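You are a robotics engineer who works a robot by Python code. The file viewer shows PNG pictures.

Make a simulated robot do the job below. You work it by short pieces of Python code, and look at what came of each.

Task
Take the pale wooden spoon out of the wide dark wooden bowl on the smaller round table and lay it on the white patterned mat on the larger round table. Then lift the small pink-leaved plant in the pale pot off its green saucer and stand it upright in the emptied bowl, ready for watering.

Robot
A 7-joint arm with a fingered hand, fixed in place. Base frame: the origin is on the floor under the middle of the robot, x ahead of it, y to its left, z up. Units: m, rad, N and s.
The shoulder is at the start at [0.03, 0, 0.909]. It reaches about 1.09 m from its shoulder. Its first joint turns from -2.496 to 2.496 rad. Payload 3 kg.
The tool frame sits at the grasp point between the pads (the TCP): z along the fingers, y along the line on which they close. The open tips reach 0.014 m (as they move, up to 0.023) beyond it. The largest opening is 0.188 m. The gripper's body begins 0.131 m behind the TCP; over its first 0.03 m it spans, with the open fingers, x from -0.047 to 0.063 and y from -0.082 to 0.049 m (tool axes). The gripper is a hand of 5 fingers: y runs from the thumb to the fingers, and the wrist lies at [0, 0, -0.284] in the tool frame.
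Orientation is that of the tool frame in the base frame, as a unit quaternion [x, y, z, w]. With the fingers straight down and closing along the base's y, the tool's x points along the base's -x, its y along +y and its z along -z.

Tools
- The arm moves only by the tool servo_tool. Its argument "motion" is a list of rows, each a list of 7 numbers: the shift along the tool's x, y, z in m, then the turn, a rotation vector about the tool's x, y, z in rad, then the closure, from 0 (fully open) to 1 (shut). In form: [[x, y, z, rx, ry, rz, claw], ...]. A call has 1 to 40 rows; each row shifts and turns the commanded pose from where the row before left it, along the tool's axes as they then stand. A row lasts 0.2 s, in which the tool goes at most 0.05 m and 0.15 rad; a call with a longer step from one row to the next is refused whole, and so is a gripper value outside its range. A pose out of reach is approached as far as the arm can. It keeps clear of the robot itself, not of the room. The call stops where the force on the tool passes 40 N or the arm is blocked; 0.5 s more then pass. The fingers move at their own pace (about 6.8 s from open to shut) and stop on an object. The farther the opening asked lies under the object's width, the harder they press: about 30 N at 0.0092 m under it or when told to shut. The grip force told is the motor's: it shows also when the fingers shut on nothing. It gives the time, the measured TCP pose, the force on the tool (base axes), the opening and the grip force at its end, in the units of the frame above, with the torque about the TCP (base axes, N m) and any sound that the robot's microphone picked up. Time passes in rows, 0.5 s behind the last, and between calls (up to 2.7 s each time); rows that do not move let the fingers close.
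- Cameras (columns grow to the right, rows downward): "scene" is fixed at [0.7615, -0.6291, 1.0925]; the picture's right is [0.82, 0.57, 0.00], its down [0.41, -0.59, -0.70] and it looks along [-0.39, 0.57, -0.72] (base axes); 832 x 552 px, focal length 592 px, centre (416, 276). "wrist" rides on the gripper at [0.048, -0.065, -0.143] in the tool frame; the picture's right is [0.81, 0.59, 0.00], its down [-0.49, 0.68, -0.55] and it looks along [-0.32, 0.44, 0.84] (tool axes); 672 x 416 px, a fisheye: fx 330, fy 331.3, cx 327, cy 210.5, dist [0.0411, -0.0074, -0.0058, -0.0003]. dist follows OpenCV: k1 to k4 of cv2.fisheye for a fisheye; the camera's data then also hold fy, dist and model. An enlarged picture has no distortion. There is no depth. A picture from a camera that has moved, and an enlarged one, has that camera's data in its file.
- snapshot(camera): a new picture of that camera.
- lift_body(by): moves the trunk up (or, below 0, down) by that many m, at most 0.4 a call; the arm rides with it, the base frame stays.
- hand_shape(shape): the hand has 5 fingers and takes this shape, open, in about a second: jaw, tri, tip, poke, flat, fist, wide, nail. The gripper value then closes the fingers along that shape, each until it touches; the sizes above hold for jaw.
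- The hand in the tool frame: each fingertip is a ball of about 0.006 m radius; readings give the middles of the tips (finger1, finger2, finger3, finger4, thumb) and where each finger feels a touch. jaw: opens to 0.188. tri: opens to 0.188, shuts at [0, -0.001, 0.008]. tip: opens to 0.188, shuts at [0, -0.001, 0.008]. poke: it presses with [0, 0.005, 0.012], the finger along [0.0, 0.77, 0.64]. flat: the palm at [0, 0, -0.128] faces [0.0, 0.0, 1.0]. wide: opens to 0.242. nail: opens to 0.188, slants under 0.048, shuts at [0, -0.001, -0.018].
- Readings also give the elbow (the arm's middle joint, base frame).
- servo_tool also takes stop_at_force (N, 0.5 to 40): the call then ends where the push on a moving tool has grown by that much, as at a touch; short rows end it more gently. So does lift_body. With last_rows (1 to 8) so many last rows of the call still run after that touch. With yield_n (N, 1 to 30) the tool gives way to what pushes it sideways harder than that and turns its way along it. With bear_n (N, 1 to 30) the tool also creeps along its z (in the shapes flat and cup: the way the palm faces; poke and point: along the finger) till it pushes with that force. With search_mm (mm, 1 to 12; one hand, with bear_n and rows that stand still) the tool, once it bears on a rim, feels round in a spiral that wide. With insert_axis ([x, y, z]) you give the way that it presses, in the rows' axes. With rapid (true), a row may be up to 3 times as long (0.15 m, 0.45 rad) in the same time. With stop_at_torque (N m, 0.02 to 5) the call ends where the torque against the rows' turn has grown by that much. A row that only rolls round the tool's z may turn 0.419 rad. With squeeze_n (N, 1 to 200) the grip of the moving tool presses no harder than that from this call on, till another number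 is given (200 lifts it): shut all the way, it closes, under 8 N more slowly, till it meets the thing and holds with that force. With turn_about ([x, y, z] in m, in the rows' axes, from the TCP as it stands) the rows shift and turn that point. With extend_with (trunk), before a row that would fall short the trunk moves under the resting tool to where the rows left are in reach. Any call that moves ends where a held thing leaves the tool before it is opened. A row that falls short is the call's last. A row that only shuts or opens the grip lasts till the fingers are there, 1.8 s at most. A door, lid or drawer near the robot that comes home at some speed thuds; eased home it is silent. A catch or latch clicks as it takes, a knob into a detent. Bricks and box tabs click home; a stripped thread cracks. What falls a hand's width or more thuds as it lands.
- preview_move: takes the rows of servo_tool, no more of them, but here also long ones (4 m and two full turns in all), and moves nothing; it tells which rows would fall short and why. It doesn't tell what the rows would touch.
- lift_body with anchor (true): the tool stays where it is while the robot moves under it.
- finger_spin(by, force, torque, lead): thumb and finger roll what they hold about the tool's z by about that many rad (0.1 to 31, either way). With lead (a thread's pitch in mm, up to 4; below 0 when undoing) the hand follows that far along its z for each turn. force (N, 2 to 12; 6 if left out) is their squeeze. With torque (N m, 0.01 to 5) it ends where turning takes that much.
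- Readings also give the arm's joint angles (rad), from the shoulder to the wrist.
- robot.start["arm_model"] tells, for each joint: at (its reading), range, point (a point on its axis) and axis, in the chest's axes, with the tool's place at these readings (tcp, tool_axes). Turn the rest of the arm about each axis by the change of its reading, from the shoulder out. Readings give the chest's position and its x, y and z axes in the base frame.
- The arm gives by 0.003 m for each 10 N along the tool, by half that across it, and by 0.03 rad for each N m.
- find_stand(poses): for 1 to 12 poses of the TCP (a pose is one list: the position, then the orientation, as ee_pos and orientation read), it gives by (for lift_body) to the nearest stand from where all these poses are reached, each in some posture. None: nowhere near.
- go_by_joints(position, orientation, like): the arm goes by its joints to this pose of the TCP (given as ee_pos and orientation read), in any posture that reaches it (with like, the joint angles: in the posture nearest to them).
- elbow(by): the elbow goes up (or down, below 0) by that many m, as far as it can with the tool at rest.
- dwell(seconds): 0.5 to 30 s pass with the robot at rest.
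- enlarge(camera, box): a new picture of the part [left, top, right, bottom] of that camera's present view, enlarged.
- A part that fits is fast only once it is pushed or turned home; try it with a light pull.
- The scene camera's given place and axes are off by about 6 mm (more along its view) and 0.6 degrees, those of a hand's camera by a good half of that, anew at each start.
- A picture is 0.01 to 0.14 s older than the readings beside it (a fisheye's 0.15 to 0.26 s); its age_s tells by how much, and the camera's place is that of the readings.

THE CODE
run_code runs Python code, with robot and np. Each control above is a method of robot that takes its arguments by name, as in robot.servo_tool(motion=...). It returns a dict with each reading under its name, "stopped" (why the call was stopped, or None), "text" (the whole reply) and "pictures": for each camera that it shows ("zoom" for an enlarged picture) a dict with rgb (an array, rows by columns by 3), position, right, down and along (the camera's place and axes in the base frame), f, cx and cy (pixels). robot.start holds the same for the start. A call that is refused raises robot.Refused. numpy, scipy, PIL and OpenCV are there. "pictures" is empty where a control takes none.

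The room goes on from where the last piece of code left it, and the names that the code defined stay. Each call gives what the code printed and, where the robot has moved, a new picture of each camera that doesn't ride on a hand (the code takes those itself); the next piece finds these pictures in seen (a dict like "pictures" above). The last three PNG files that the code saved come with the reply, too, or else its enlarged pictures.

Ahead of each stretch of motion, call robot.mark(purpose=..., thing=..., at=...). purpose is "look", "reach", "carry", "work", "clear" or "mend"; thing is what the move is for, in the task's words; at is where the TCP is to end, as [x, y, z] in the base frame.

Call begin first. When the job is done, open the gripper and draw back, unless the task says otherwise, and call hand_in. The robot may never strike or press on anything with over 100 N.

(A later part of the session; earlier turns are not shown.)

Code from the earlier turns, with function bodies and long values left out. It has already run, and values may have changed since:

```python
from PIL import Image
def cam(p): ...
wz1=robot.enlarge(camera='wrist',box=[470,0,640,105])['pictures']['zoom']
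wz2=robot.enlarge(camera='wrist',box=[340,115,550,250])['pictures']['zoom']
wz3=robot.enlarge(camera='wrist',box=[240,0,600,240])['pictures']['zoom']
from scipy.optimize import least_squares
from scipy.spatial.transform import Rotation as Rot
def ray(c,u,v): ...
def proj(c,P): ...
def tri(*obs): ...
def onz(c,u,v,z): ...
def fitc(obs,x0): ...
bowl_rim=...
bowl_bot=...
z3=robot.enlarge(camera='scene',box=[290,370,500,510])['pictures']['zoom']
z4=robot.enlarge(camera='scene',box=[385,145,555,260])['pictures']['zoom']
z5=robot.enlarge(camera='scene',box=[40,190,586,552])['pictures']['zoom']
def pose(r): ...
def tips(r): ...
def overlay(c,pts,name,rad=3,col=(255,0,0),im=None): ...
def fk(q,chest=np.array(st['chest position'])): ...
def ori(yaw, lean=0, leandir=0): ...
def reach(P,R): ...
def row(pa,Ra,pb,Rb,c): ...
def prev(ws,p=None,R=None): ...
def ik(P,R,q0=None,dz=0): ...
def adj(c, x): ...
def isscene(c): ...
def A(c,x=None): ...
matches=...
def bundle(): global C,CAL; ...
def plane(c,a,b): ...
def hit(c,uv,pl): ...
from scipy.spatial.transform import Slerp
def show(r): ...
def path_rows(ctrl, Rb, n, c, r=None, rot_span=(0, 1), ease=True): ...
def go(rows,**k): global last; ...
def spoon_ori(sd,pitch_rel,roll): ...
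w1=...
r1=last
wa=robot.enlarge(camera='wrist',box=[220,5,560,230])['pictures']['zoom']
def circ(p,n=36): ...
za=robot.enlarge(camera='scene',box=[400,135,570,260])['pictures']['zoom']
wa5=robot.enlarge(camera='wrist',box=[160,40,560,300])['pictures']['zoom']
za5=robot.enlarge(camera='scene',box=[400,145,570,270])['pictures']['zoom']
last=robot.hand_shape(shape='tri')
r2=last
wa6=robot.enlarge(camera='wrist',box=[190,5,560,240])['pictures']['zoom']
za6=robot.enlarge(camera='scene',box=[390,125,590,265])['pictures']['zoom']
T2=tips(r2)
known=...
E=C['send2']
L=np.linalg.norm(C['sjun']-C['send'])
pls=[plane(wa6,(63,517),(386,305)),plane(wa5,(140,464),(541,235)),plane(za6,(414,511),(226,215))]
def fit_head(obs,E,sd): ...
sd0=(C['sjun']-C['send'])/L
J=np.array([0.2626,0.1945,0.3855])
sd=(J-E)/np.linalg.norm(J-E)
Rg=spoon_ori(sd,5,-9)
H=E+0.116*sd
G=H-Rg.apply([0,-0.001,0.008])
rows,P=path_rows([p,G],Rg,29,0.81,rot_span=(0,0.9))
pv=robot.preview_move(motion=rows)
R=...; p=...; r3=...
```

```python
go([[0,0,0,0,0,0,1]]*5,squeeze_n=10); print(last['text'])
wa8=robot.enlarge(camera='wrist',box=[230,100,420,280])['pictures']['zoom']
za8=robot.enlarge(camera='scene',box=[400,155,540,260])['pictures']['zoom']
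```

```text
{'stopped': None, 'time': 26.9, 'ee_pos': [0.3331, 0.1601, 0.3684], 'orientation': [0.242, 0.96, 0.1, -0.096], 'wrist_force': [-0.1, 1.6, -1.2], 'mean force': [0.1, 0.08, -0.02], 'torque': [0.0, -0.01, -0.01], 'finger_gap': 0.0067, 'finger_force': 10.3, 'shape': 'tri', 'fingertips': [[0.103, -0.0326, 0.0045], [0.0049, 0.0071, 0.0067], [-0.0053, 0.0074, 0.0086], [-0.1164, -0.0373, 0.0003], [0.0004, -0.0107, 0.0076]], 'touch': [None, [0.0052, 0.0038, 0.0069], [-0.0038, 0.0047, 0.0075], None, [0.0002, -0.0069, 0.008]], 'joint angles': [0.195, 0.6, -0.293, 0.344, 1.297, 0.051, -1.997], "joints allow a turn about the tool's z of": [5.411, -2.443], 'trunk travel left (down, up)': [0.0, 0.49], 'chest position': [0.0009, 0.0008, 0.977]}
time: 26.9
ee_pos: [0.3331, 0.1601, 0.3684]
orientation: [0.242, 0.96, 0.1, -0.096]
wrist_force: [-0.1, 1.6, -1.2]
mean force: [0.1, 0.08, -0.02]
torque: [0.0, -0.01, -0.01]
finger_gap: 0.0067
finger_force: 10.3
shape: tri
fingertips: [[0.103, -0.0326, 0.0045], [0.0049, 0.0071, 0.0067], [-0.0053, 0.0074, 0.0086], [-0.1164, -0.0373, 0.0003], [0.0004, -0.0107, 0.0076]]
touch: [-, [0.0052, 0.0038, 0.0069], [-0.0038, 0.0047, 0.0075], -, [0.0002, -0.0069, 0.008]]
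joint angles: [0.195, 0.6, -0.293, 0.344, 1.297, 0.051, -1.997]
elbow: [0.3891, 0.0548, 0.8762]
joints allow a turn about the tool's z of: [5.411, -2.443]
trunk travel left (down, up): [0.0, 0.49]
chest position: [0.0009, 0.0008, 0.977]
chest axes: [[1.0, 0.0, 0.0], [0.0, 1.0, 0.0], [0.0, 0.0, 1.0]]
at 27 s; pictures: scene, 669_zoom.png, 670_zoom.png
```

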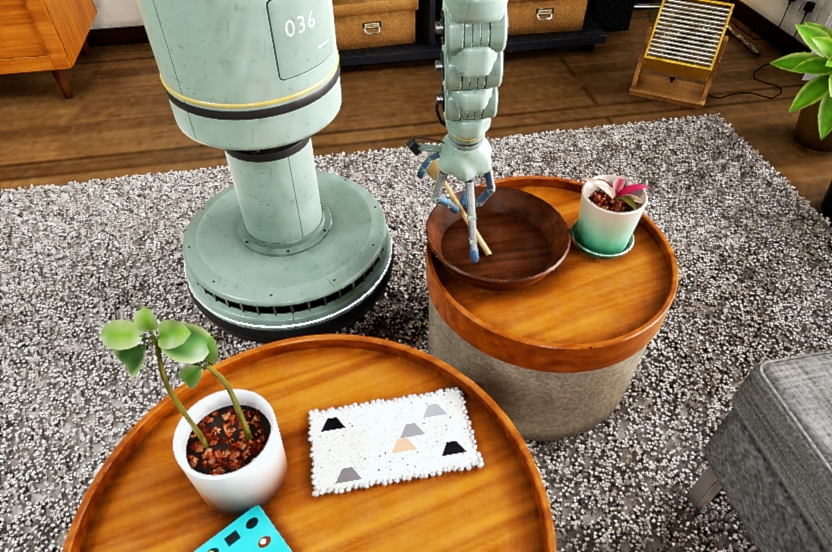

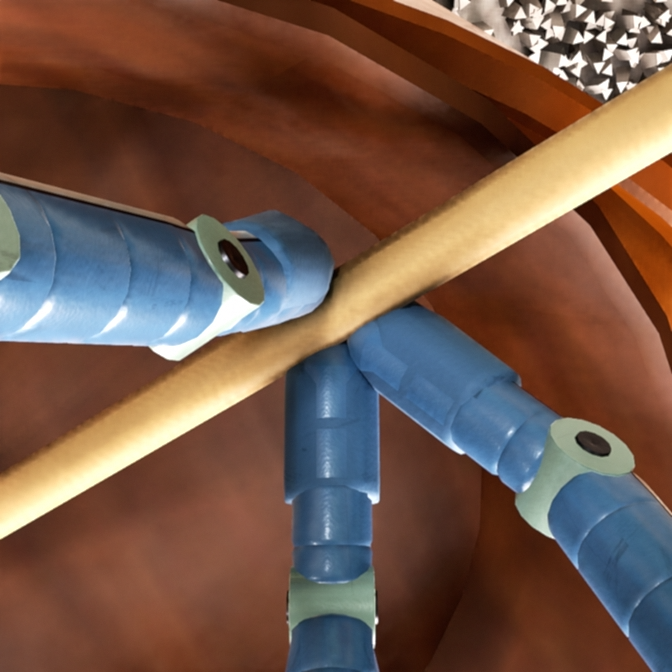

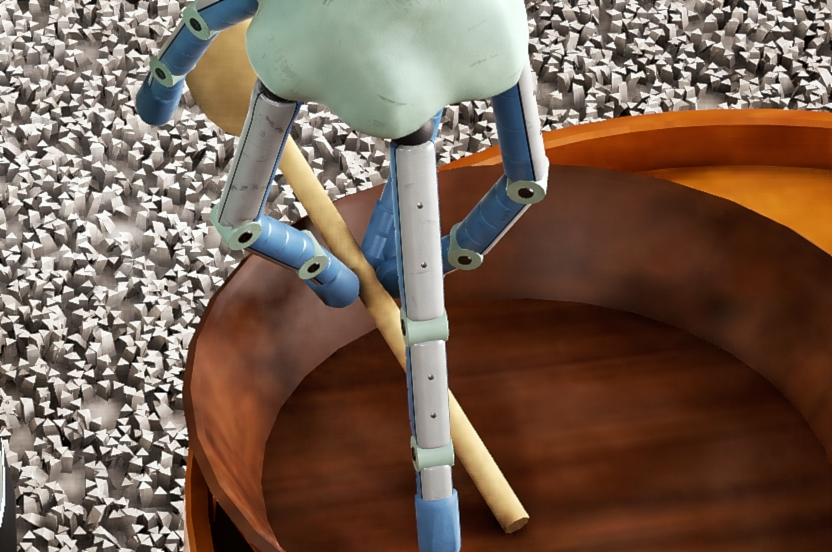

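```python
s=robot.snapshot(camera='wrist'); print(s['text']); w2=s['pictures']['wrist']; overlay(A(w2),tips(last),'w2.png',rad=6)
za9=robot.enlarge(camera='scene',box=[380,125,590,285])['pictures']['zoom']; overlay(A(za9),tips(last),'za9.png',rad=10)
matpx=[(85,168),(660,73),(754,375),(100,489)]
for z in (0.35,0.4,0.45):
    M=np.array([onz(A(z3),a,b,z) for a,b in matpx]); print(z,M.mean(0),np.linalg.norm(M-np.roll(M,1,0),axis=1)); print(M)
    print(' white pot base front',[onz(A(z5),a,b,z) for a,b in [(262,487),(310,493),(360,466),(377,425)]])
    pts=np.array([onz(A(z5),a,b,z+0.025)[:2] for a,b in [(38,540),(100,410),(180,327),(300,250),(440,220),(560,240),(660,290),(740,385),(785,530)]])
    s_=least_squares(lambda x:np.hypot(*(pts-x[:2]).T)-x[2],[.5,-.5,.3]);print(' table',s_.x)
    for h in (0.2,0.25,0.3): print('  leaves',h,onz(A(z5),270,240,z+h),onz(A(z5),160,180,z+h))
```

```text
taken
0.35 [ 0.5088 -0.3117  0.35  ] [0.1216 0.2155 0.1237 0.2217]
[[ 0.3896 -0.345   0.35  ]
 [ 0.5412 -0.1918  0.35  ]
 [ 0.631  -0.2769  0.35  ]
 [ 0.4735 -0.4329  0.35  ]]
 white pot base front [array([ 0.3787, -0.522 ,  0.35  ]), array([ 0.4154, -0.503 ,  0.35  ]), array([ 0.4336, -0.4627,  0.35  ]), array([ 0.4202, -0.4273,  0.35  ])]
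 table [ 0.506  -0.4692  0.2914]
  leaves 0.2 [ 0.3441 -0.4182  0.55  ] [ 0.226  -0.4264  0.55  ]
  leaves 0.25 [ 0.3826 -0.4378  0.6   ] [ 0.2753 -0.4452  0.6   ]
  leaves 0.3 [ 0.4211 -0.4574  0.65  ] [ 0.3245 -0.4641  0.65  ]
0.4 [ 0.526  -0.3331  0.4   ] [0.1134 0.2011 0.1154 0.2069]
[[ 0.4148 -0.3642  0.4   ]
 [ 0.5563 -0.2213  0.4   ]
 [ 0.6401 -0.3007  0.4   ]
 [ 0.4931 -0.4463  0.4   ]]
 white pot base front [array([ 0.4046, -0.5294,  0.4   ]), array([ 0.4389, -0.5117,  0.4   ]), array([ 0.4559, -0.4741,  0.4   ]), array([ 0.4433, -0.441 ,  0.4   ])]
 table [ 0.524  -0.4805  0.2713]
  leaves 0.2 [ 0.3826 -0.4378  0.6   ] [ 0.2753 -0.4452  0.6   ]
  leaves 0.25 [ 0.4211 -0.4574  0.65  ] [ 0.3245 -0.4641  0.65  ]
  leaves 0.3 [ 0.4596 -0.4769  0.7   ] [ 0.3738 -0.4829  0.7   ]
0.45 [ 0.5432 -0.3546  0.45  ] [0.1053 0.1867 0.1072 0.1921]
[[ 0.4399 -0.3834  0.45  ]
 [ 0.5713 -0.2508  0.45  ]
 [ 0.6491 -0.3245  0.45  ]
 [ 0.5126 -0.4597  0.45  ]]
 white pot base front [array([ 0.4305, -0.5368,  0.45  ]), array([ 0.4623, -0.5204,  0.45  ]), array([ 0.4781, -0.4855,  0.45  ]), array([ 0.4665, -0.4548,  0.45  ])]
 table [ 0.542  -0.4918  0.2511]
  leaves 0.2 [ 0.4211 -0.4574  0.65  ] [ 0.3245 -0.4641  0.65  ]
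  leaves 0.25 [ 0.4596 -0.4769  0.7   ] [ 0.3738 -0.4829  0.7   ]
  leaves 0.3 [ 0.4981 -0.4965  0.75  ] [ 0.4231 -0.5017  0.75  ]
at 27 s; pictures: w2.png, za9.png
```

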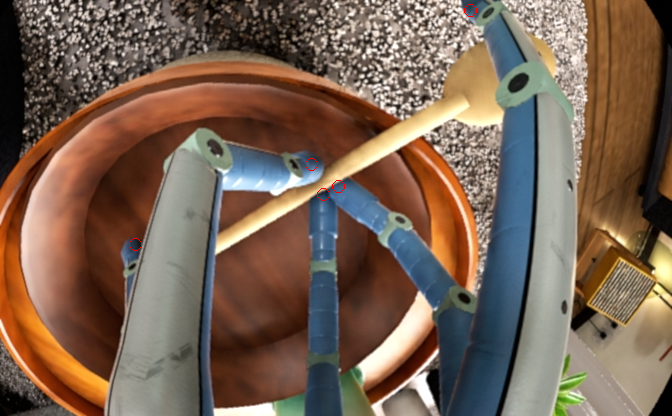

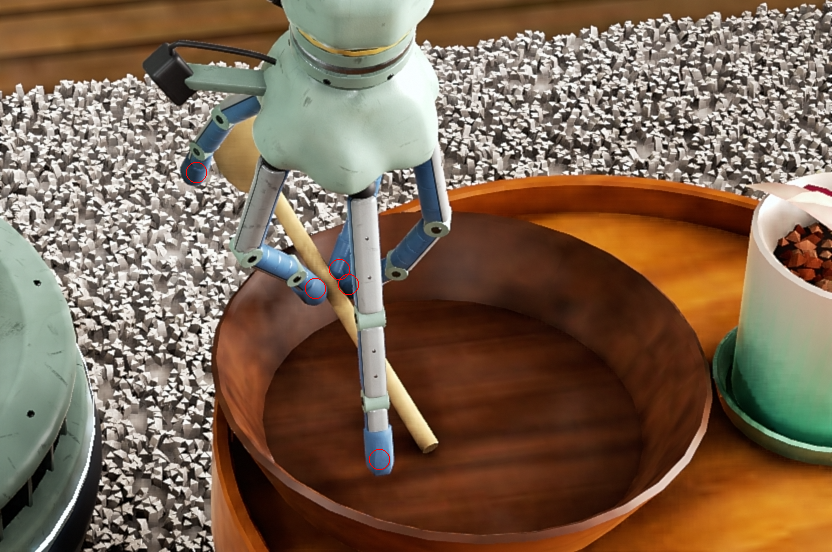

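```python
pts=np.array([onz(A(wz3),a,b,0.015)[:2] for a,b in [(0,99),(45,82),(85,48),(114,0)]]+[onz(A(w1),a,b,0.015)[:2] for a,b in [(0,220),(50,187),(107,95),(115,50),(112,0)]])
print(pts); s_=least_squares(lambda x:np.hypot(*(pts-x[:2]).T)-x[2],[.5,-.5,.3]);print('base',s_.x,s_.fun)
for z in (0.33,0.35,0.375,0.4,0.425,0.45,0.475):
    q=np.array([onz(A(z5),a,b,z)[:2] for a,b in [(38,540),(100,410),(180,327),(300,250),(440,220),(560,240),(660,290),(740,385),(785,530)]])
    s_=least_squares(lambda x:np.hypot(*(q-x[:2]).T)-x[2],[.5,-.5,.3]);print(z,s_.x,(np.hypot(*(pts-s_.x[:2]).T)-s_.x[2]).mean())
p,R=pose(last)
hd=np.radians(196);dm=np.array([np.cos(hd),np.sin(hd),0])
for roll in (10,15,20):
    Rm=spoon_ori(dm,5,roll)
    for z in (0.33,0.35,0.38):
        c=np.array([onz(A(z3),a,b,z) for a,b in matpx]).mean(0)-0.02*dm+[0,0,0.016]
        print(roll,z,c,prev([(p+[0,0,0.12],R),([0.5,-0.1,0.52],Slerp([0,1],Rot.concatenate([R,Rm]))(0.5)),([0.54,-0.31,0.5],Rm),(c,Rm)],p,R)['text'].split('\n')[0])
```

```text
[[ 0.6209 -0.212 ]
 [ 0.5623 -0.1891]
 [ 0.5011 -0.1823]
 [ 0.4475 -0.1928]
 [ 0.8481 -0.4114]
 [ 0.6964 -0.2673]
 [ 0.4738 -0.1887]
 [ 0.3952 -0.2052]
 [ 0.316  -0.2537]]
base [ 0.5045 -0.5567  0.3659] [-0.002   0.0062  0.0085  0.0024  0.0072 -0.0187  0.0033  0.0022 -0.0091]
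0.33 [ 0.4898 -0.459   0.3095] -0.0251757945484838
0.35 [ 0.497  -0.4635  0.3015] -0.01436611712849237
0.375 [ 0.506  -0.4692  0.2914] -0.000631473245459202
0.4 [ 0.515  -0.4748  0.2813] 0.013343443351527305
0.425 [ 0.524  -0.4805  0.2713] 0.027551321219202982
0.45 [ 0.533  -0.4861  0.2612] 0.041985055010432065
0.475 [ 0.542  -0.4918  0.2511] 0.056637756620485064
10 0.33 [ 0.5212 -0.2976  0.346 ] would fall short: row 4 (row 4: joint 2 at its end (1 is at the shoulder); short by 0.03 m and 0.0 rad; no clear posture reaches the last pose from here; with extend_with the robot looks for a place from which the rows are in reach)
10 0.35 [ 0.5281 -0.3062  0.366 ] would fall short: row 4 (row 4: joint 2 at its end (1 is at the shoulder); short by 0.013 m and 0.0 rad; no clear posture reaches the last pose from here; it does with the tool turned by [0.07, -0.244, 0.052] rad about the base axes; with extend_with the robot looks for a place from which the rows are in reach)
10 0.38 [ 0.5384 -0.319   0.396 ] every row is in reach
15 0.33 [ 0.5212 -0.2976  0.346 ] would fall short: row 4 (row 4: joint 2 at its end (1 is at the shoulder); short by 0.022 m and 0.0 rad; no clear posture reaches the last pose from here; with extend_with the robot looks for a place from which the rows are in reach)
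15 0.35 [ 0.5281 -0.3062  0.366 ] would fall short: row 4 (row 4: joint 2 at its end (1 is at the shoulder); short by 0.006 m and 0.0 rad; no clear posture reaches the last pose from here; it does with the tool turned by [0.07, -0.244, 0.07] rad about the base axes; with extend_with the robot looks for a place from which the rows are in reach)
15 0.38 [ 0.5384 -0.319   0.396 ] every row is in reach
20 0.33 [ 0.5212 -0.2976  0.346 ] would fall short: row 4 (row 4: joint 2 at its end (1 is at the shoulder); short by 0.018 m and 0.0 rad; no clear posture reaches the last pose from here; with extend_with the robot looks for a place from which the rows are in reach)
20 0.35 [ 0.5281 -0.3062  0.366 ] every row is in reach
20 0.38 [ 0.5384 -0.319   0.396 ] every row is in reach
at 27 s; pictures: scene
```

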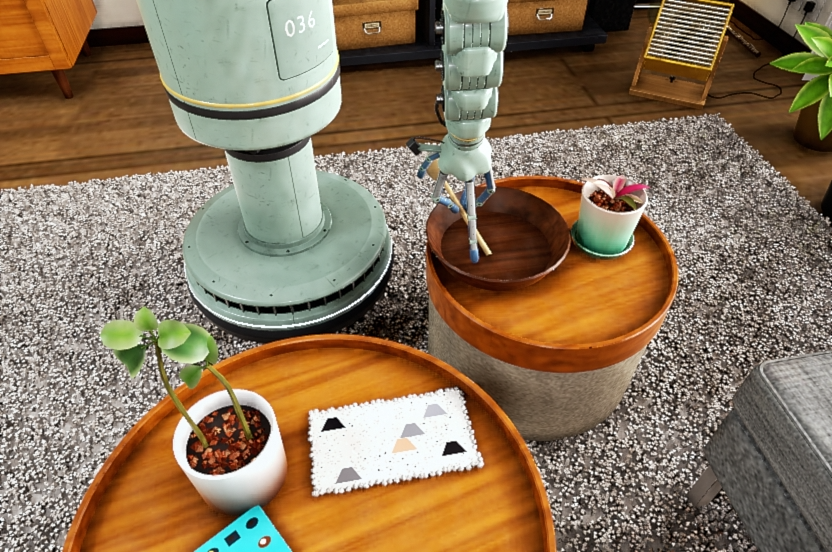

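```python
Rm=spoon_ori(dm,5,15)
robot.mark(purpose='carry',thing='pale wooden spoon',at=[0.54,-0.32,0.40])
rows,P=path_rows([p+[0,0,0.05],p+[0.02,-0.015,0.085]],R,8,1)
go(rows)
w3=robot.snapshot(camera='wrist')['pictures']['wrist'];Image.fromarray(w3['rgb']).save('w3.png')
```

```text
{'stopped': None, 'time': 29.0, 'ee_pos': [0.3531, 0.1436, 0.4529], 'orientation': [0.242, 0.96, 0.101, -0.094], 'wrist_force': [-0.5, 0.5, -0.4], 'torque': [-0.03, -0.01, 0.02], 'finger_gap': 0.0065, 'finger_force': 10.5, 'shape': 'tri', 'fingertips': [[0.1012, -0.0326, 0.0047], [0.0049, 0.0071, 0.0067], [-0.0053, 0.0074, 0.0086], [-0.1164, -0.0373, 0.0003], [0.0004, -0.0107, 0.0076]], 'touch': [None, [0.0056, 0.004, 0.0081], [-0.0036, 0.004, 0.0082], None, [0.0001, -0.0078, 0.0075]], 'joint angles': [0.356, 0.494, -0.492, 0.386, 1.466, 0.117, -1.902], "joints allow a turn about the tool's z of": [5.236, -1.396], 'trunk travel left (down, up)': [0.0, 0.49], 'chest position': [0.0009, 0.0008, 0.977]}
at 29 s; pictures: scene, w3.png
```

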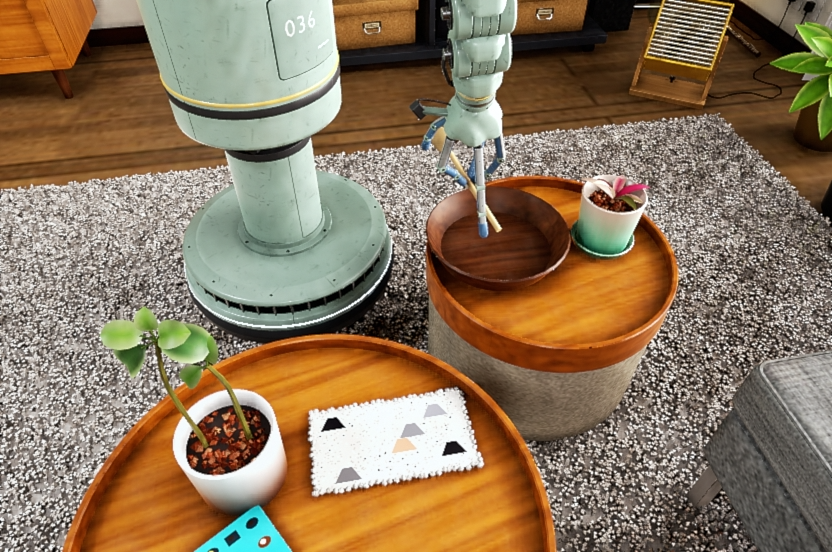

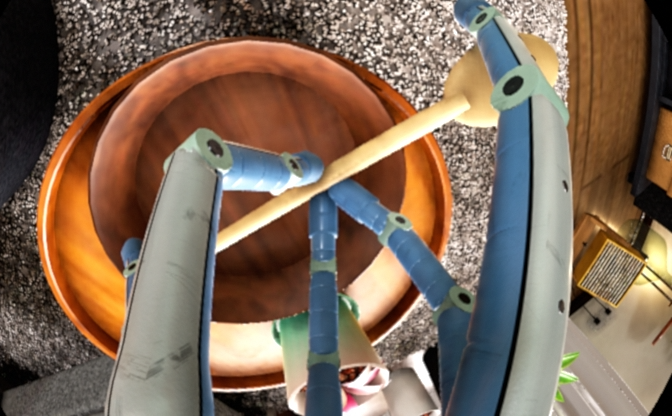

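```python
wp=robot.enlarge(camera='wrist',box=[255,280,415,416])['pictures']['zoom']
p,R=pose(last)
Hov=np.array([0.54,-0.30,0.50])
rows,P=path_rows([p+[0.04,-0.04,0.06],[0.54,-0.18,0.55],Hov],Rm,22,1)
pv=robot.preview_move(motion=rows+[row(Hov,Rm,[0.538,-0.319,0.396],Rm,1)]);print(pv['text'])
if pv['text'].startswith('every'):
    go(rows); r4=last
    w4=robot.snapshot(camera='wrist')['pictures']['wrist'];Image.fromarray(w4['rgb']).save('w4.png')
    wm=robot.enlarge(camera='wrist',box=[130,0,560,300])['pictures']['zoom'];Image.fromarray(wm['rgb']).save('wm.png')
```

```text
every row is in reach
fingertips at the last pose, as now bent (base frame): [[0.45, -0.38, 0.391], [0.532, -0.315, 0.387], [0.542, -0.312, 0.387], [0.658, -0.319, 0.415], [0.541, -0.329, 0.391]]
{'stopped': None, 'time': 33.9, 'ee_pos': [0.539, -0.2999, 0.5011], 'orientation': [-0.141, 0.98, -0.124, 0.061], 'wrist_force': [-1.2, 0.6, -0.3], 'torque': [0.03, 0.03, -0.01], 'finger_gap': 0.006, 'finger_force': 10.3, 'shape': 'tri', 'fingertips': [[0.1012, -0.0326, 0.0047], [0.0049, 0.0071, 0.0067], [-0.0053, 0.0074, 0.0086], [-0.1164, -0.0373, 0.0003], [0.0004, -0.0107, 0.0076]], 'touch': [None, [0.0051, 0.0042, 0.0078], [-0.0036, 0.0037, 0.0085], None, [0.0001, -0.0074, 0.0077]], 'joint angles': [0.815, 0.517, -0.274, 0.25, -0.428, 0.138, -1.745], "joints allow a turn about the tool's z of": [5.76, -1.222], 'trunk travel left (down, up)': [0.0, 0.49], 'chest position': [0.0009, 0.0008, 0.977]}
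at 34 s; pictures: scene, w4.png, wm.png
```

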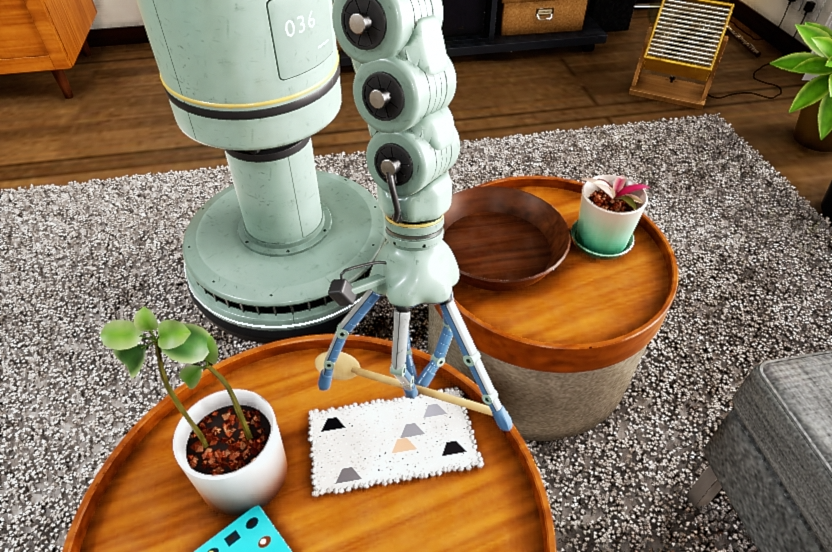

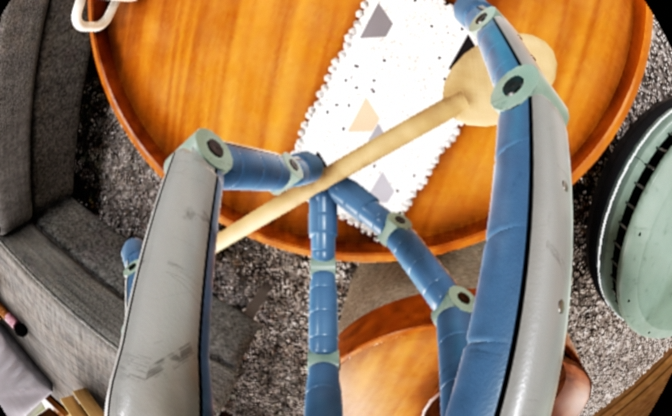

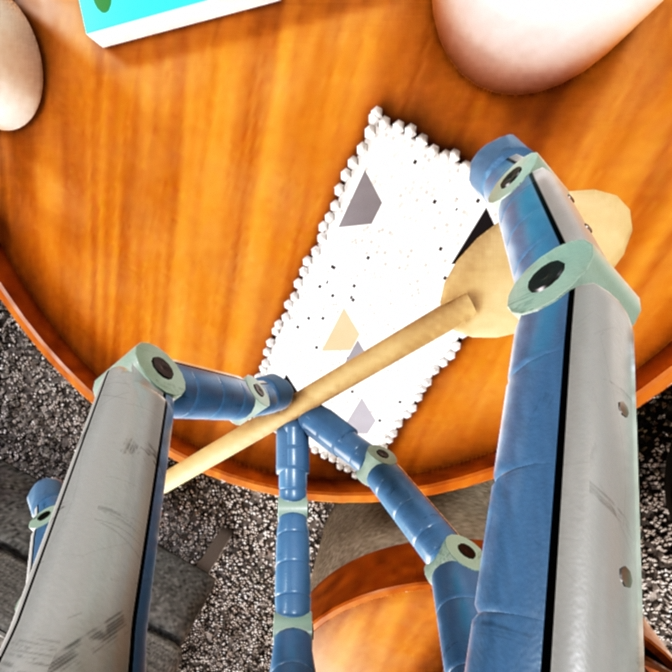

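```python
mm={'g1':[(z3,181,448),(wm,365,171)],'g2':[(z3,287,429),(wm,339,227)],'g3':[(z3,247,382),(wm,372,224)],'g4':[(z3,207,389),(wm,382,202)],
'o1':[(z3,402,328),(wm,345,309)],'o2':[(z3,503,311),(wm,323,351)],'l1':[(z3,527,188),(wm,363,399)],'l4':[(z3,545,138),(wm,375,420)]}
for k,ob in mm.items(): print(k,tri(*[(A(c),a,b) for c,a,b in ob]))
zb=robot.enlarge(camera='scene',box=[300,330,530,450])['pictures']['zoom']; overlay(A(zb),tips(last),'zb.png',rad=12); print(proj(A(zb),tips(last)))
wh=robot.enlarge(camera='wrist',box=[400,10,580,160])['pictures']['zoom'];Image.fromarray(wh['rgb']).save('wh.png')
Image.fromarray(wp['rgb']).save('wp.png')
```

```text
g1 (array([ 0.4879, -0.4072,  0.3519]), [0.0009051263682227903, 0.0009051263682230351])
g2 (array([ 0.5127, -0.3823,  0.3522]), [0.000616372951419334, 0.000616372951419224])
g3 (array([ 0.4912, -0.3766,  0.3517]), [0.0007421437458614755, 0.0007421437458615594])
g4 (array([ 0.482 , -0.3865,  0.3525]), [0.000762213266509405, 0.0007622132665094934])
o1 (array([ 0.523 , -0.3303,  0.3514]), [0.0011335496586107683, 0.0011335496586107902])
o2 (array([ 0.5479, -0.3055,  0.3514]), [0.0008484126127624794, 0.0008484126127625319])
l1 (array([ 0.5279, -0.2605,  0.3515]), [0.001085396419082351, 0.0010853964190824256])
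l4 (array([ 0.5229, -0.2418,  0.3553]), [0.0006828006140168798, 0.0006828006140168442])
[[ 95.025  252.025 ]
 [407.5571 241.0704]
 [436.725  251.0652]
 [742.6142 396.9157]
 [403.6792 279.5894]]
at 34 s; pictures: zb.png, wh.png, wp.png
```

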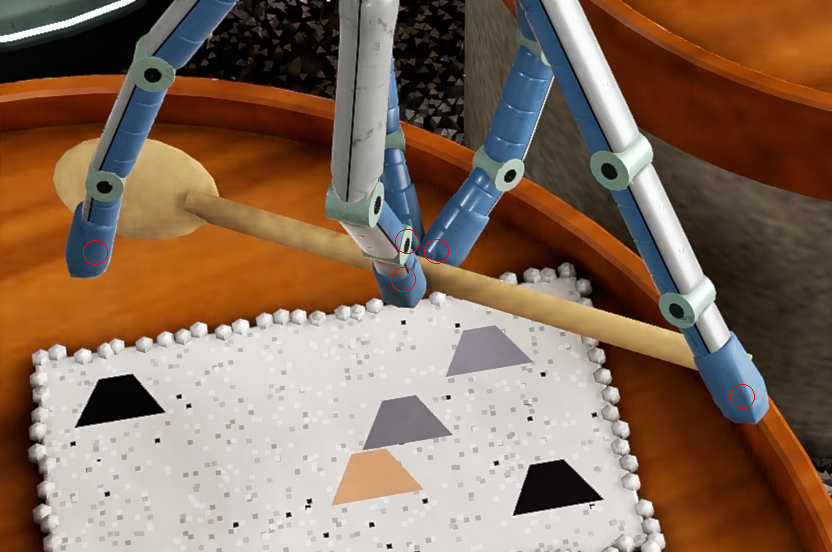

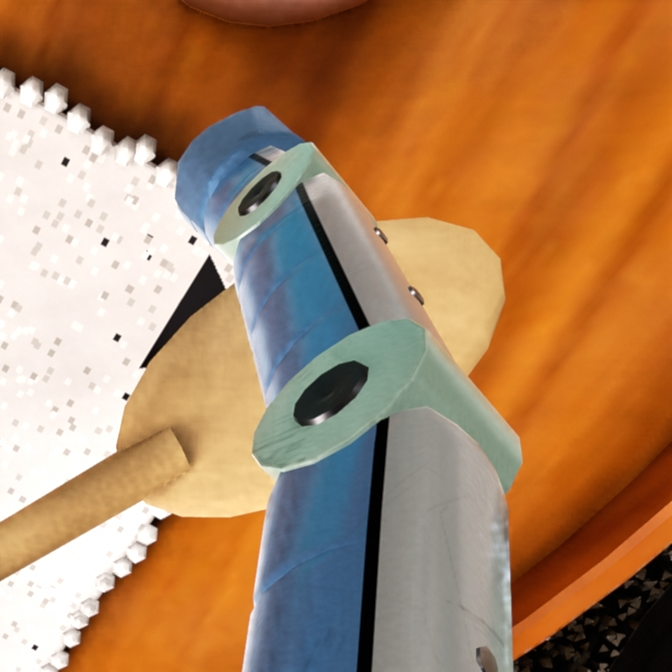

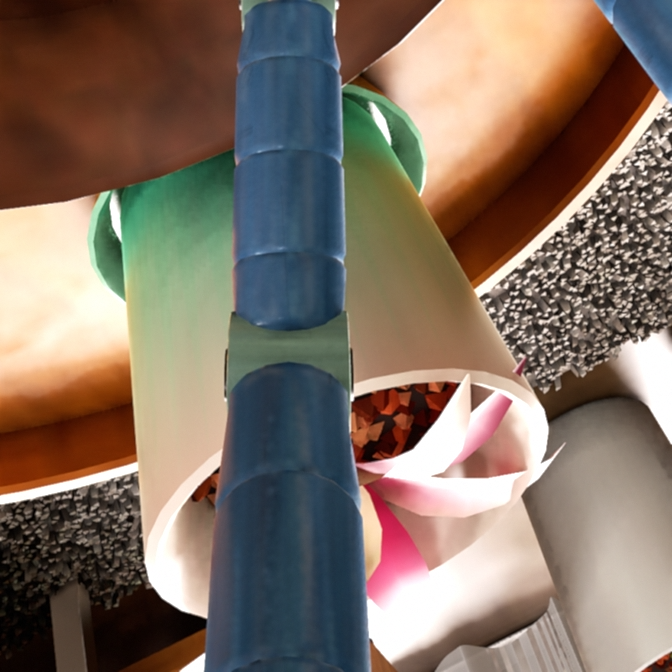

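```python
p,R=pose(last)
pinch=np.array([0,-0.0017,0.0078])
Jn,e=tri((A(zb),188,202),(A(wh),181,447)); print(Jn,e,R.inv().apply(Jn-p))
Tn,e=tri((A(zb),55,166),(A(wh),492,246)); print(Tn,e,R.inv().apply(Tn-p))
pl=plane(wm,(168,480),(470,305))
for uv in [(440,277),(680,352),(200,206)]: q=hit(zb,uv,pl);print(q,R.inv().apply(q-p))
print('pinch',p+R.apply(pinch))
p3,R3=pose(r3); sdt=R3.inv().apply(sd); print('at grasp',sdt)
sdn=R.apply(sdt); En=p+R.apply(pinch)-0.116*sdn
print(fit_head([(zb,[(54,175),(62,151),(85,141),(150,138),(185,153),(210,177),(218,200),(205,225),(170,237),(130,238),(62,200)]),
 (wh,[(118,445),(126,400),(160,348),(225,292),(385,219),(428,217),(478,232),(501,258),(504,300),(488,345),(468,372),(265,511),(220,518),(175,515)])],En,sdn))
M=np.array([onz(A(z3),a,b,0.353) for a,b in matpx]); Mc=M.mean(0); dm=(M[0]-M[2])/np.linalg.norm(M[0]-M[2]); print(Mc,dm)
for h in (0.09,0.1,0.11,0.12):
    q=np.array([onz(A(z5),a,b,0.348+h)[:2] for a,b in [(203,385),(218,345),(255,314),(305,304),(345,320),(363,360),(345,405),(300,437),(255,444),(215,425)]])
    print(h,least_squares(lambda x:np.hypot(*(q-x[:2]).T)-x[2],[.4,-.45,.06]).x)
for roll in (17,20,23):
    Rm=spoon_ori(dm,5,roll); Pl=Mc-0.017*dm; Pl[2]=0.352+0.009; Pm=Pl-Rm.apply(pinch)
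    for dz in (0,-0.005): print(roll,Pm,prev([(Pm+[0,0,0.05],Rm),(Pm+[0,0,dz],Rm)],p,R)['text'])
```

```text
[ 0.4615 -0.3228  0.4882] [0.0010110629395584153, 0.0010110629395583993] [0.0816 0.0024 0.0056]
[ 0.4138 -0.338   0.4888] [0.0004993141017473626, 0.0004993141017472563] [0.1314 0.0006 0.0011]
[ 0.5484 -0.2986  0.4865] [-0.0081  0.0026  0.0152]
[ 0.6283 -0.2769  0.4843] [-0.0904  0.0024  0.0248]
[ 0.4637 -0.321   0.4855] [0.0792 0.0042 0.0081]
pinch [ 0.5407 -0.3032  0.494 ]
at grasp [ 0.9963 -0.0026 -0.0853]
(array([ 0.2174,  0.0032,  0.0059, -0.0561,  0.0205,  0.0303,  0.0195,
        0.0035]), np.float64(26.79146139245159))
[ 0.5099 -0.313   0.353 ] [-0.9625 -0.2712  0.    ]
0.09 [ 0.3657 -0.4592  0.0631]
0.1 [ 0.3718 -0.4619  0.0621]
0.11 [ 0.3778 -0.4645  0.0612]
0.12 [ 0.3839 -0.4671  0.0602]
17 [ 0.5245 -0.3048  0.3679] would fall short: row 2 (row 2: joint 2 at its end (1 is at the shoulder); short by 0.003 m and 0.0 rad; no clear posture reaches the last pose from here; it does with the tool turned by [0.07, -0.244, 0.07] rad about the base axes; with extend_with the robot looks for a place from which the rows are in reach)
fingertips at the last pose, as now bent (base frame): [[0.437, -0.366, 0.363], [0.519, -0.301, 0.357], [0.529, -0.298, 0.357], [0.645, -0.304, 0.387], [0.529, -0.315, 0.362]]
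17 [ 0.5245 -0.3048  0.3679] would fall short: row 2 (row 2: joint 2 at its end (1 is at the shoulder); short by 0.008 m and 0.0 rad; no clear posture reaches the last pose from here; it does with the tool turned by [0.07, -0.244, 0.07] rad about the base axes; with extend_with the robot looks for a place from which the rows are in reach)
fingertips at the last pose, as now bent (base frame): [[0.437, -0.366, 0.358], [0.519, -0.301, 0.352], [0.529, -0.298, 0.352], [0.645, -0.304, 0.382], [0.529, -0.315, 0.357]]
20 [ 0.5244 -0.3044  0.3677] every row is in reach
fingertips at the last pose, as now bent (base frame): [[0.437, -0.366, 0.364], [0.519, -0.301, 0.357], [0.529, -0.298, 0.357], [0.645, -0.303, 0.389], [0.529, -0.315, 0.362]]
20 [ 0.5244 -0.3044  0.3677] would fall short: row 2 (row 2: joint 2 at its end (1 is at the shoulder); short by 0.007 m and 0.0 rad; no clear posture reaches the last pose from here; it does with the tool turned by [0.07, -0.244, 0.087] rad about the base axes; with extend_with the robot looks for a place from which the rows are in reach)
fingertips at the last pose, as now bent (base frame): [[0.437, -0.366, 0.359], [0.519, -0.301, 0.352], [0.529, -0.298, 0.352], [0.645, -0.303, 0.384], [0.529, -0.315, 0.357]]
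23 [ 0.5243 -0.3041  0.3675] every row is in reach
fingertips at the last pose, as now bent (base frame): [[0.437, -0.366, 0.366], [0.519, -0.301, 0.357], [0.529, -0.298, 0.356], [0.644, -0.302, 0.39], [0.529, -0.315, 0.363]]
23 [ 0.5243 -0.3041  0.3675] would fall short: row 2 (row 2: joint 2 at its end (1 is at the shoulder); short by 0.007 m and 0.0 rad; no clear posture reaches the last pose from here; it does with the tool turned by [0.227, -0.105, 0.087] rad about the base axes; with extend_with the robot looks for a place from which the rows are in reach)
fingertips at the last pose, as now bent (base frame): [[0.437, -0.366, 0.361], [0.519, -0.301, 0.352], [0.529, -0.298, 0.352], [0.644, -0.301, 0.385], [0.529, -0.315, 0.358]]
at 34 s; pictures: scene
```

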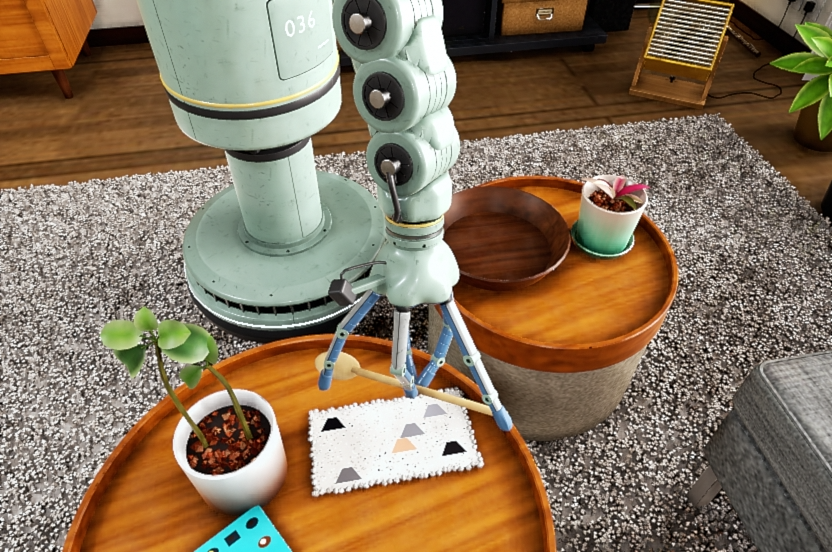

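```python
T4=tips(r4)
Jt=p+R.apply(pinch+0.080*sdt)
known+=[(zb,T4[0],89,257,.0015),(zb,T4[3],741,401,.0015),(zb,T4[4],404,287,.001),(zb,Jt,188,202,.0015),(wh,Jt,181,447,.0015)]
matches.update(mm)
bundle()
```

```text
cal [ 0.0037 -0.0007 -0.0053 -0.0003  0.0022 -0.      0.0005  0.0001  0.0024
  0.0038  0.0048  0.001 ] cost 34.017677805965405 max 2.884448841057742
bowl_rim [0.4239 0.1419 0.3607 0.1342]
bowl_bot [0.4246 0.1414 0.3196 0.1045]
pot_rim [0.583  0.2819 0.4269 0.0583]
sau [0.5835 0.2798 0.3277 0.0599]
stip [0.228  0.2094 0.4124] [0.0009 0.0006 0.0014]
sjun [0.2627 0.1976 0.3893] [0.0012 0.001  0.0003]
pink [0.6313 0.3262 0.4345] [0.0005 0.0005]
green [0.6363 0.2336 0.4458] [0.0007 0.0007]
pale [0.5161 0.2772 0.435 ] [0.0001 0.0001]
stem [0.5839 0.2835 0.4162] [0.0009 0.0009]
send [0.428  0.1143 0.326 ] [0. 0.]
send2 [0.4288 0.1123 0.3244] [0.0005 0.0005]
g1 [ 0.4883 -0.4064  0.3544] [0.0003 0.0003]
g2 [ 0.5129 -0.3817  0.3545] [0.0001 0.0001]
g3 [ 0.4916 -0.376   0.3542] [0.0001 0.0001]
g4 [ 0.4824 -0.3859  0.3552] [0.0001 0.0001]
o1 [ 0.5231 -0.33    0.3534] [0.0004 0.0004]
o2 [ 0.5478 -0.3052  0.3531] [0.0001 0.0001]
l1 [ 0.5279 -0.2603  0.3528] [0.0003 0.0003]
l4 [ 0.5228 -0.2416  0.3563] [0.0001 0.0001]
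at 34 s; pictures: none, as the robot has not moved
```

```python
M=np.array([onz(A(z3),a,b,0.355) for a,b in matpx]); Mc=M.mean(0); dm=(M[0]-M[2])/np.linalg.norm(M[0]-M[2])
Rm=spoon_ori(dm,4.5,20); Pl=Mc-0.014*dm; Pl[2]=0.364; Pm=Pl-Rm.apply(pinch); print(Pm)
robot.mark(purpose='carry',thing='pale wooden spoon',at=[float(v) for v in Pm])
rows,P=path_rows([Pm+[0,0,0.06],Pm+[0,0,0.012]],Rm,10,1,rot_span=(0,0.8))
pv=robot.preview_move(motion=rows+[row(Pm+[0,0,0.012],Rm,Pm-[0,0,0.003],Rm,1)]);print(pv['text'])
if pv['text'].startswith('every'):
    go(rows)
    p,R=pose(last)
    rows,P=path_rows([[p[0],p[1],Pm[2]-0.004]],R,8,1,ease=False)
    go(rows,stop_at_force=2.5)
    zc=robot.enlarge(camera='scene',box=[270,360,530,520])['pictures']['zoom']
    wc=robot.enlarge(camera='wrist',box=[130,0,560,300])['pictures']['zoom']
```

```text
[ 0.5221 -0.3044  0.3707]
every row is in reach
fingertips at the last pose, as now bent (base frame): [[0.435, -0.366, 0.365], [0.517, -0.301, 0.357], [0.527, -0.298, 0.357], [0.643, -0.303, 0.388], [0.526, -0.315, 0.362]]
{'stopped': None, 'time': 36.4, 'ee_pos': [0.5229, -0.3019, 0.3806], 'orientation': [-0.143, 0.974, -0.164, 0.062], 'wrist_force': [-0.3, 0.3, 0.5], 'torque': [0.01, -0.03, -0.03], 'finger_gap': 0.0067, 'finger_force': 9.8, 'shape': 'tri', 'fingertips': [[0.1012, -0.0326, 0.0047], [0.0049, 0.0071, 0.0067], [-0.0053, 0.0074, 0.0086], [-0.1164, -0.0373, 0.0003], [0.0004, -0.0107, 0.0076]], 'touch': [None, [0.0044, 0.0038, 0.007], [-0.0041, 0.0045, 0.0076], None, [-0.0003, -0.0069, 0.0081]], 'joint angles': [0.674, 0.644, -0.152, 0.187, -1.045, 0.124, -1.297], "joints allow a turn about the tool's z of": [5.061, -1.745], 'trunk travel left (down, up)': [0.0, 0.49], 'chest position': [-0.0007, -0.0003, 0.9774]}
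{'stopped': "stopped in row 8: the force on the tool changed by as much as was asked; the commanded pose now lies on the row's line, as far along as the tool got", 'time': 38.6, 'ee_pos': [0.5214, -0.3043, 0.3699], 'orientation': [-0.141, 0.974, -0.164, 0.062], 'wrist_force': [-0.5, -0.7, 0.8], 'torque': [0.0, 0.02, 0.02], 'finger_gap': 0.0066, 'finger_force': 10.4, 'shape': 'tri', 'fingertips': [[0.1012, -0.0326, 0.0047], [0.0049, 0.0071, 0.0067], [-0.0053, 0.0074, 0.0086], [-0.1164, -0.0373, 0.0003], [0.0004, -0.0107, 0.0076]], 'touch': [None, [0.0049, 0.0043, 0.0081], [-0.0048, 0.0039, 0.0083], None, [0.0001, -0.0072, 0.0078]], 'joint angles': [0.571, 0.653, -0.086, 0.176, -0.972, 0.112, -1.375], "joints allow a turn about the tool's z of": [4.538, -1.571], 'trunk travel left (down, up)': [-0.001, 0.489], 'chest position': [-0.0006, -0.0003, 0.9762], 'stopped in row 8': "the force on the tool changed by as much as was asked; the commanded pose now lies on the row's line, as far along as the tool got"}
at 39 s; pictures: scene, 705_zoom.png, 706_zoom.png
```

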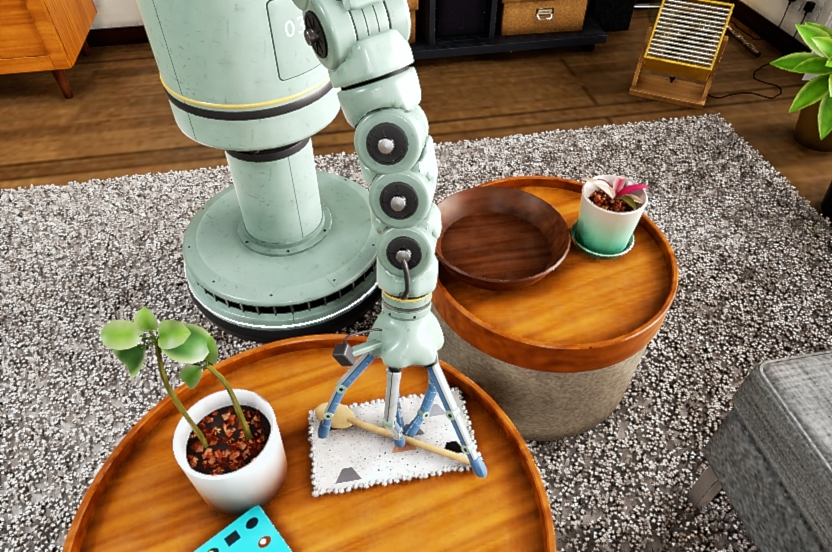

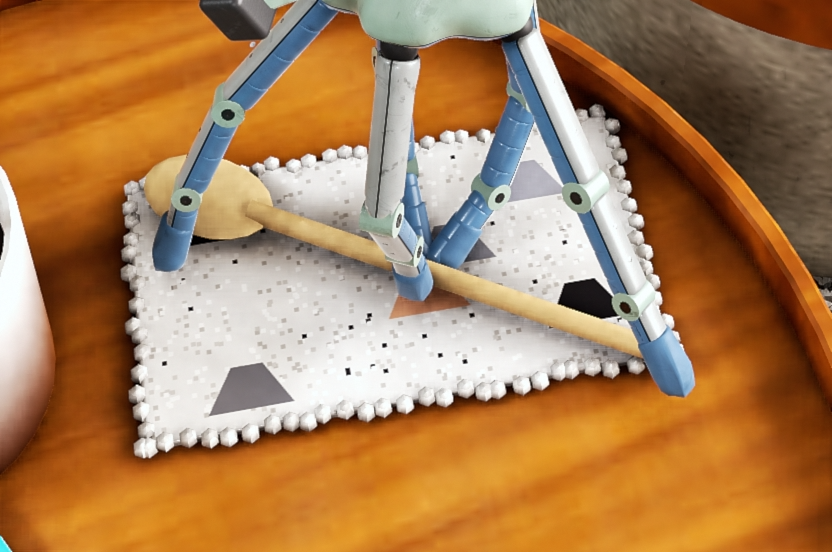

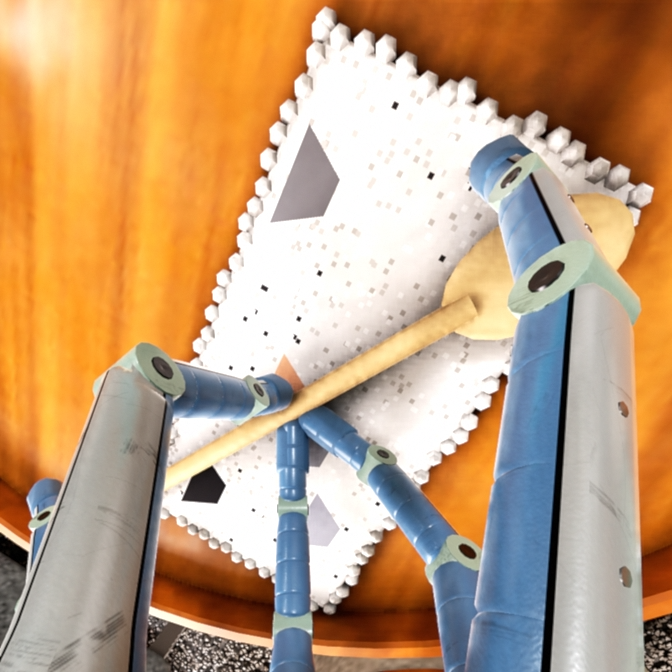

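```python
p,R=pose(last)
up=R.inv().apply([0,0,1])
Ret=p+[-0.005,0.025,0.09]
robot.mark(purpose='clear',thing='pale wooden spoon',at=[float(v) for v in Ret])
rows=[[0,-0.003,0,0,0,0,1],[0,0,0,0,0,0,0.93],list(up*0.001)+[0,0,0,0.86],list(up*0.002)+[0,0,0,0.84]]
rows2,P=path_rows([p+[0,0,0.04],Ret],R,8,0.8)
go([[float(v) for v in r_] for r_ in rows]+rows2)
zc=robot.enlarge(camera='scene',box=[290,370,500,510])['pictures']['zoom']
wc=robot.enlarge(camera='wrist',box=[130,0,560,300])['pictures']['zoom']
```

```text
{'stopped': None, 'time': 42.4, 'ee_pos': [0.5172, -0.2808, 0.4633], 'orientation': [-0.143, 0.974, -0.165, 0.062], 'wrist_force': [0.0, -0.3, -0.8], 'torque': [0.02, 0.02, 0.01], 'finger_gap': 0.0387, 'finger_force': 0.0, 'shape': 'tri', 'fingertips': [[0.1349, -0.0447, -0.0157], [0.0147, 0.0209, 0.0067], [-0.0149, 0.0204, 0.0072], [-0.138, -0.0459, -0.0177], [-0.0004, -0.0249, 0.0068]], 'joint angles': [0.106, 0.534, 0.218, 0.293, -1.201, 0.058, -1.229], "joints allow a turn about the tool's z of": [5.76, -2.094], 'trunk travel left (down, up)': [-0.001, 0.489], 'chest position': [0.0008, 0.0004, 0.9782]}
at 42 s; pictures: scene, 709_zoom.png, 710_zoom.png
```

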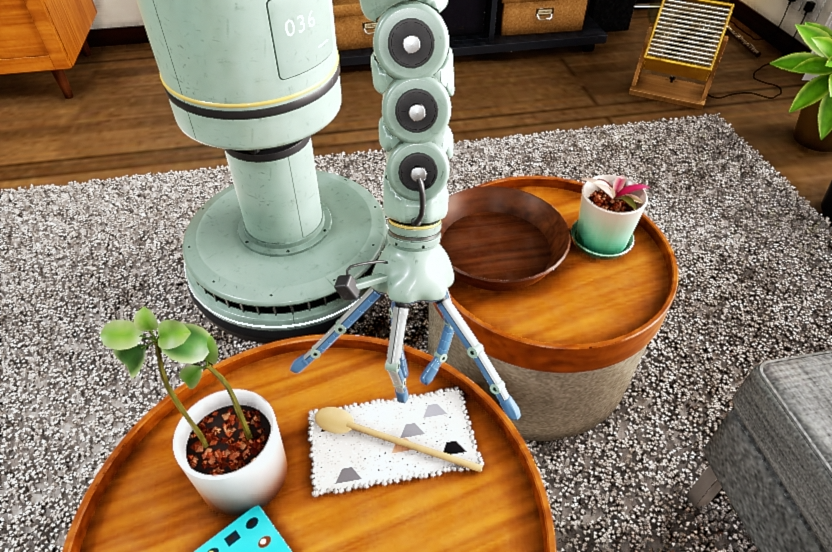

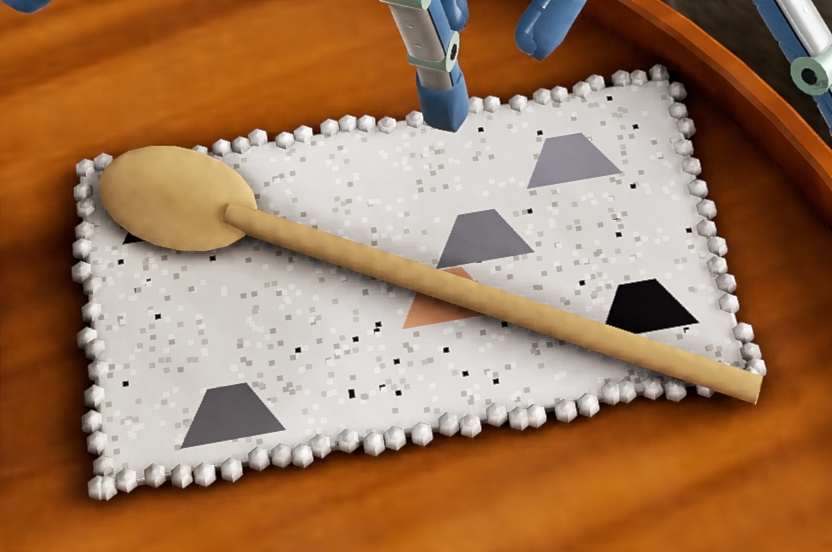

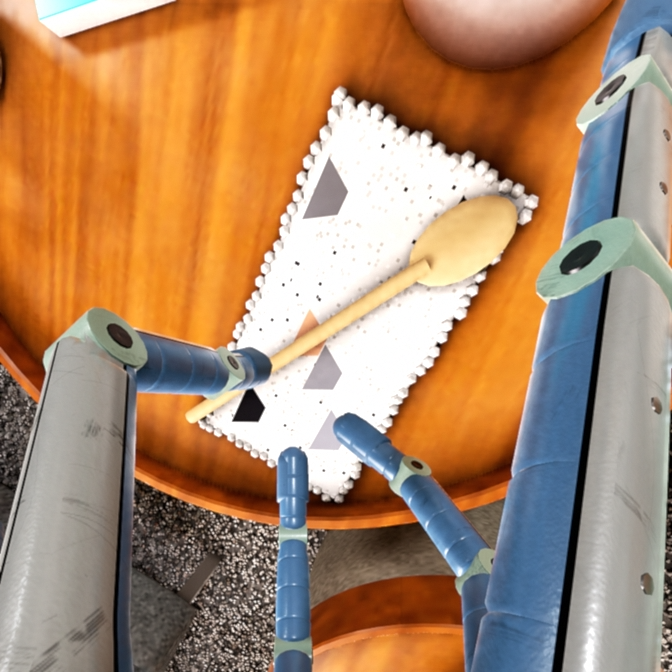

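```python
zp=robot.enlarge(camera='scene',box=[545,160,685,270])['pictures']['zoom']
overlay(A(zp),circ(C['pot_rim'])+circ(C['sau']),'zp.png',rad=2,col=(0,0,255))
def fjoint(r,c,uvs,dirn=(-0.588,0.809)):
    p,R=pose(r); e=R.apply([dirn[0],dirn[1],0]); n=np.cross(e,R.apply([0,0,1])); n*=np.sign(n@(c['position']-p))
    for uv in uvs:
        q=hit(c,uv,(p+0.007*n,n))-p; print('  r,z',round(q@e,4),round(q@R.apply([0,0,1]),4))
print('r=.031');fjoint(r1,za,[(579,186),(512,260),(569,66)])
print('r=.1');fjoint(r2,za6,[(548,171),(545,249),(510,65)])
for k in ('pink','green','pale'):
    d=C[k]-C['pot_rim'][:3];print(k,np.degrees(np.arctan2(d[1],d[0])),np.hypot(*d[:2]),d[2])
for ob in ([(zp,463,82),(wz2,356,477),(wp,528,353)],[(zp,553,217),(wz2,194,460)]):
    q,e=tri(*[(A(c),a,b) for c,a,b in ob]);d=q-C['pot_rim'][:3];print(np.degrees(np.arctan2(d[1],d[0])),np.hypot(*d[:2]),d[2],e)
p,R=pose(last); PC=np.array([0.5832,0.281]); ld=np.arctan2(PC[1],PC[0]-0.03)
for l in (13,15,17,19,21):
    Rg=ori(np.radians(0),np.radians(l),ld); G=np.r_[PC,0.36]-Rg.apply([0,0,0.008])
    print(l,G,prev([([0.54,0,0.58],Rg),(G+[0,0,0.15],Rg),(G,Rg)],p,R)['text'].split('\n')[0][:130])
```

```text
r=.031
  r,z 0.0659 -0.0668
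  r,z 0.0533 -0.0209
  r,z 0.0426 -0.1229
r=.1
  r,z 0.0795 -0.0739
  r,z 0.094 -0.0283
  r,z 0.0443 -0.1261
pink 42.58937091573945 0.06550300654863254 0.007618986961899443
green -42.16953731833694 0.07192274383721675 0.01893188671449586
pale -176.00423102360207 0.06708118644976821 0.00816528717323528
97.11689402254827 0.08575741100732137 -0.028828014536638302 [0.00999292204782122, 0.004425083403782708, 0.01432294110220438]
10.38261740417453 0.05110828566206253 -0.0044106253095122505 [0.0011396089335126375, 0.0011396089335125956]
13 [0.5816 0.2802 0.3678] would fall short: row 3 (row 3: joint 2 at its end (1 is at the shoulder); short by 0.037 m and 0.0 rad; no clear posture reaches 
15 [0.5814 0.2801 0.3677] would fall short: row 3 (row 3: joint 2 at its end (1 is at the shoulder); short by 0.03 m and 0.0 rad; no clear posture reaches t
17 [0.5811 0.2799 0.3677] would fall short: row 3 (row 3: joint 2 at its end (1 is at the shoulder); short by 0.022 m and 0.0 rad; no clear posture reaches 
19 [0.5809 0.2798 0.3676] would fall short: row 2, 3 (row 2: joint 5 at its end (1 is at the shoulder); short by 0.041 m and 0.0 rad; no clear posture reach
21 [0.5806 0.2797 0.3675] would fall short: row 2, 3 (row 2: the arm can't take that pose from this posture; short by 0.045 m and 0.0 rad; no clear posture
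at 42 s; pictures: scene, zp.png
```

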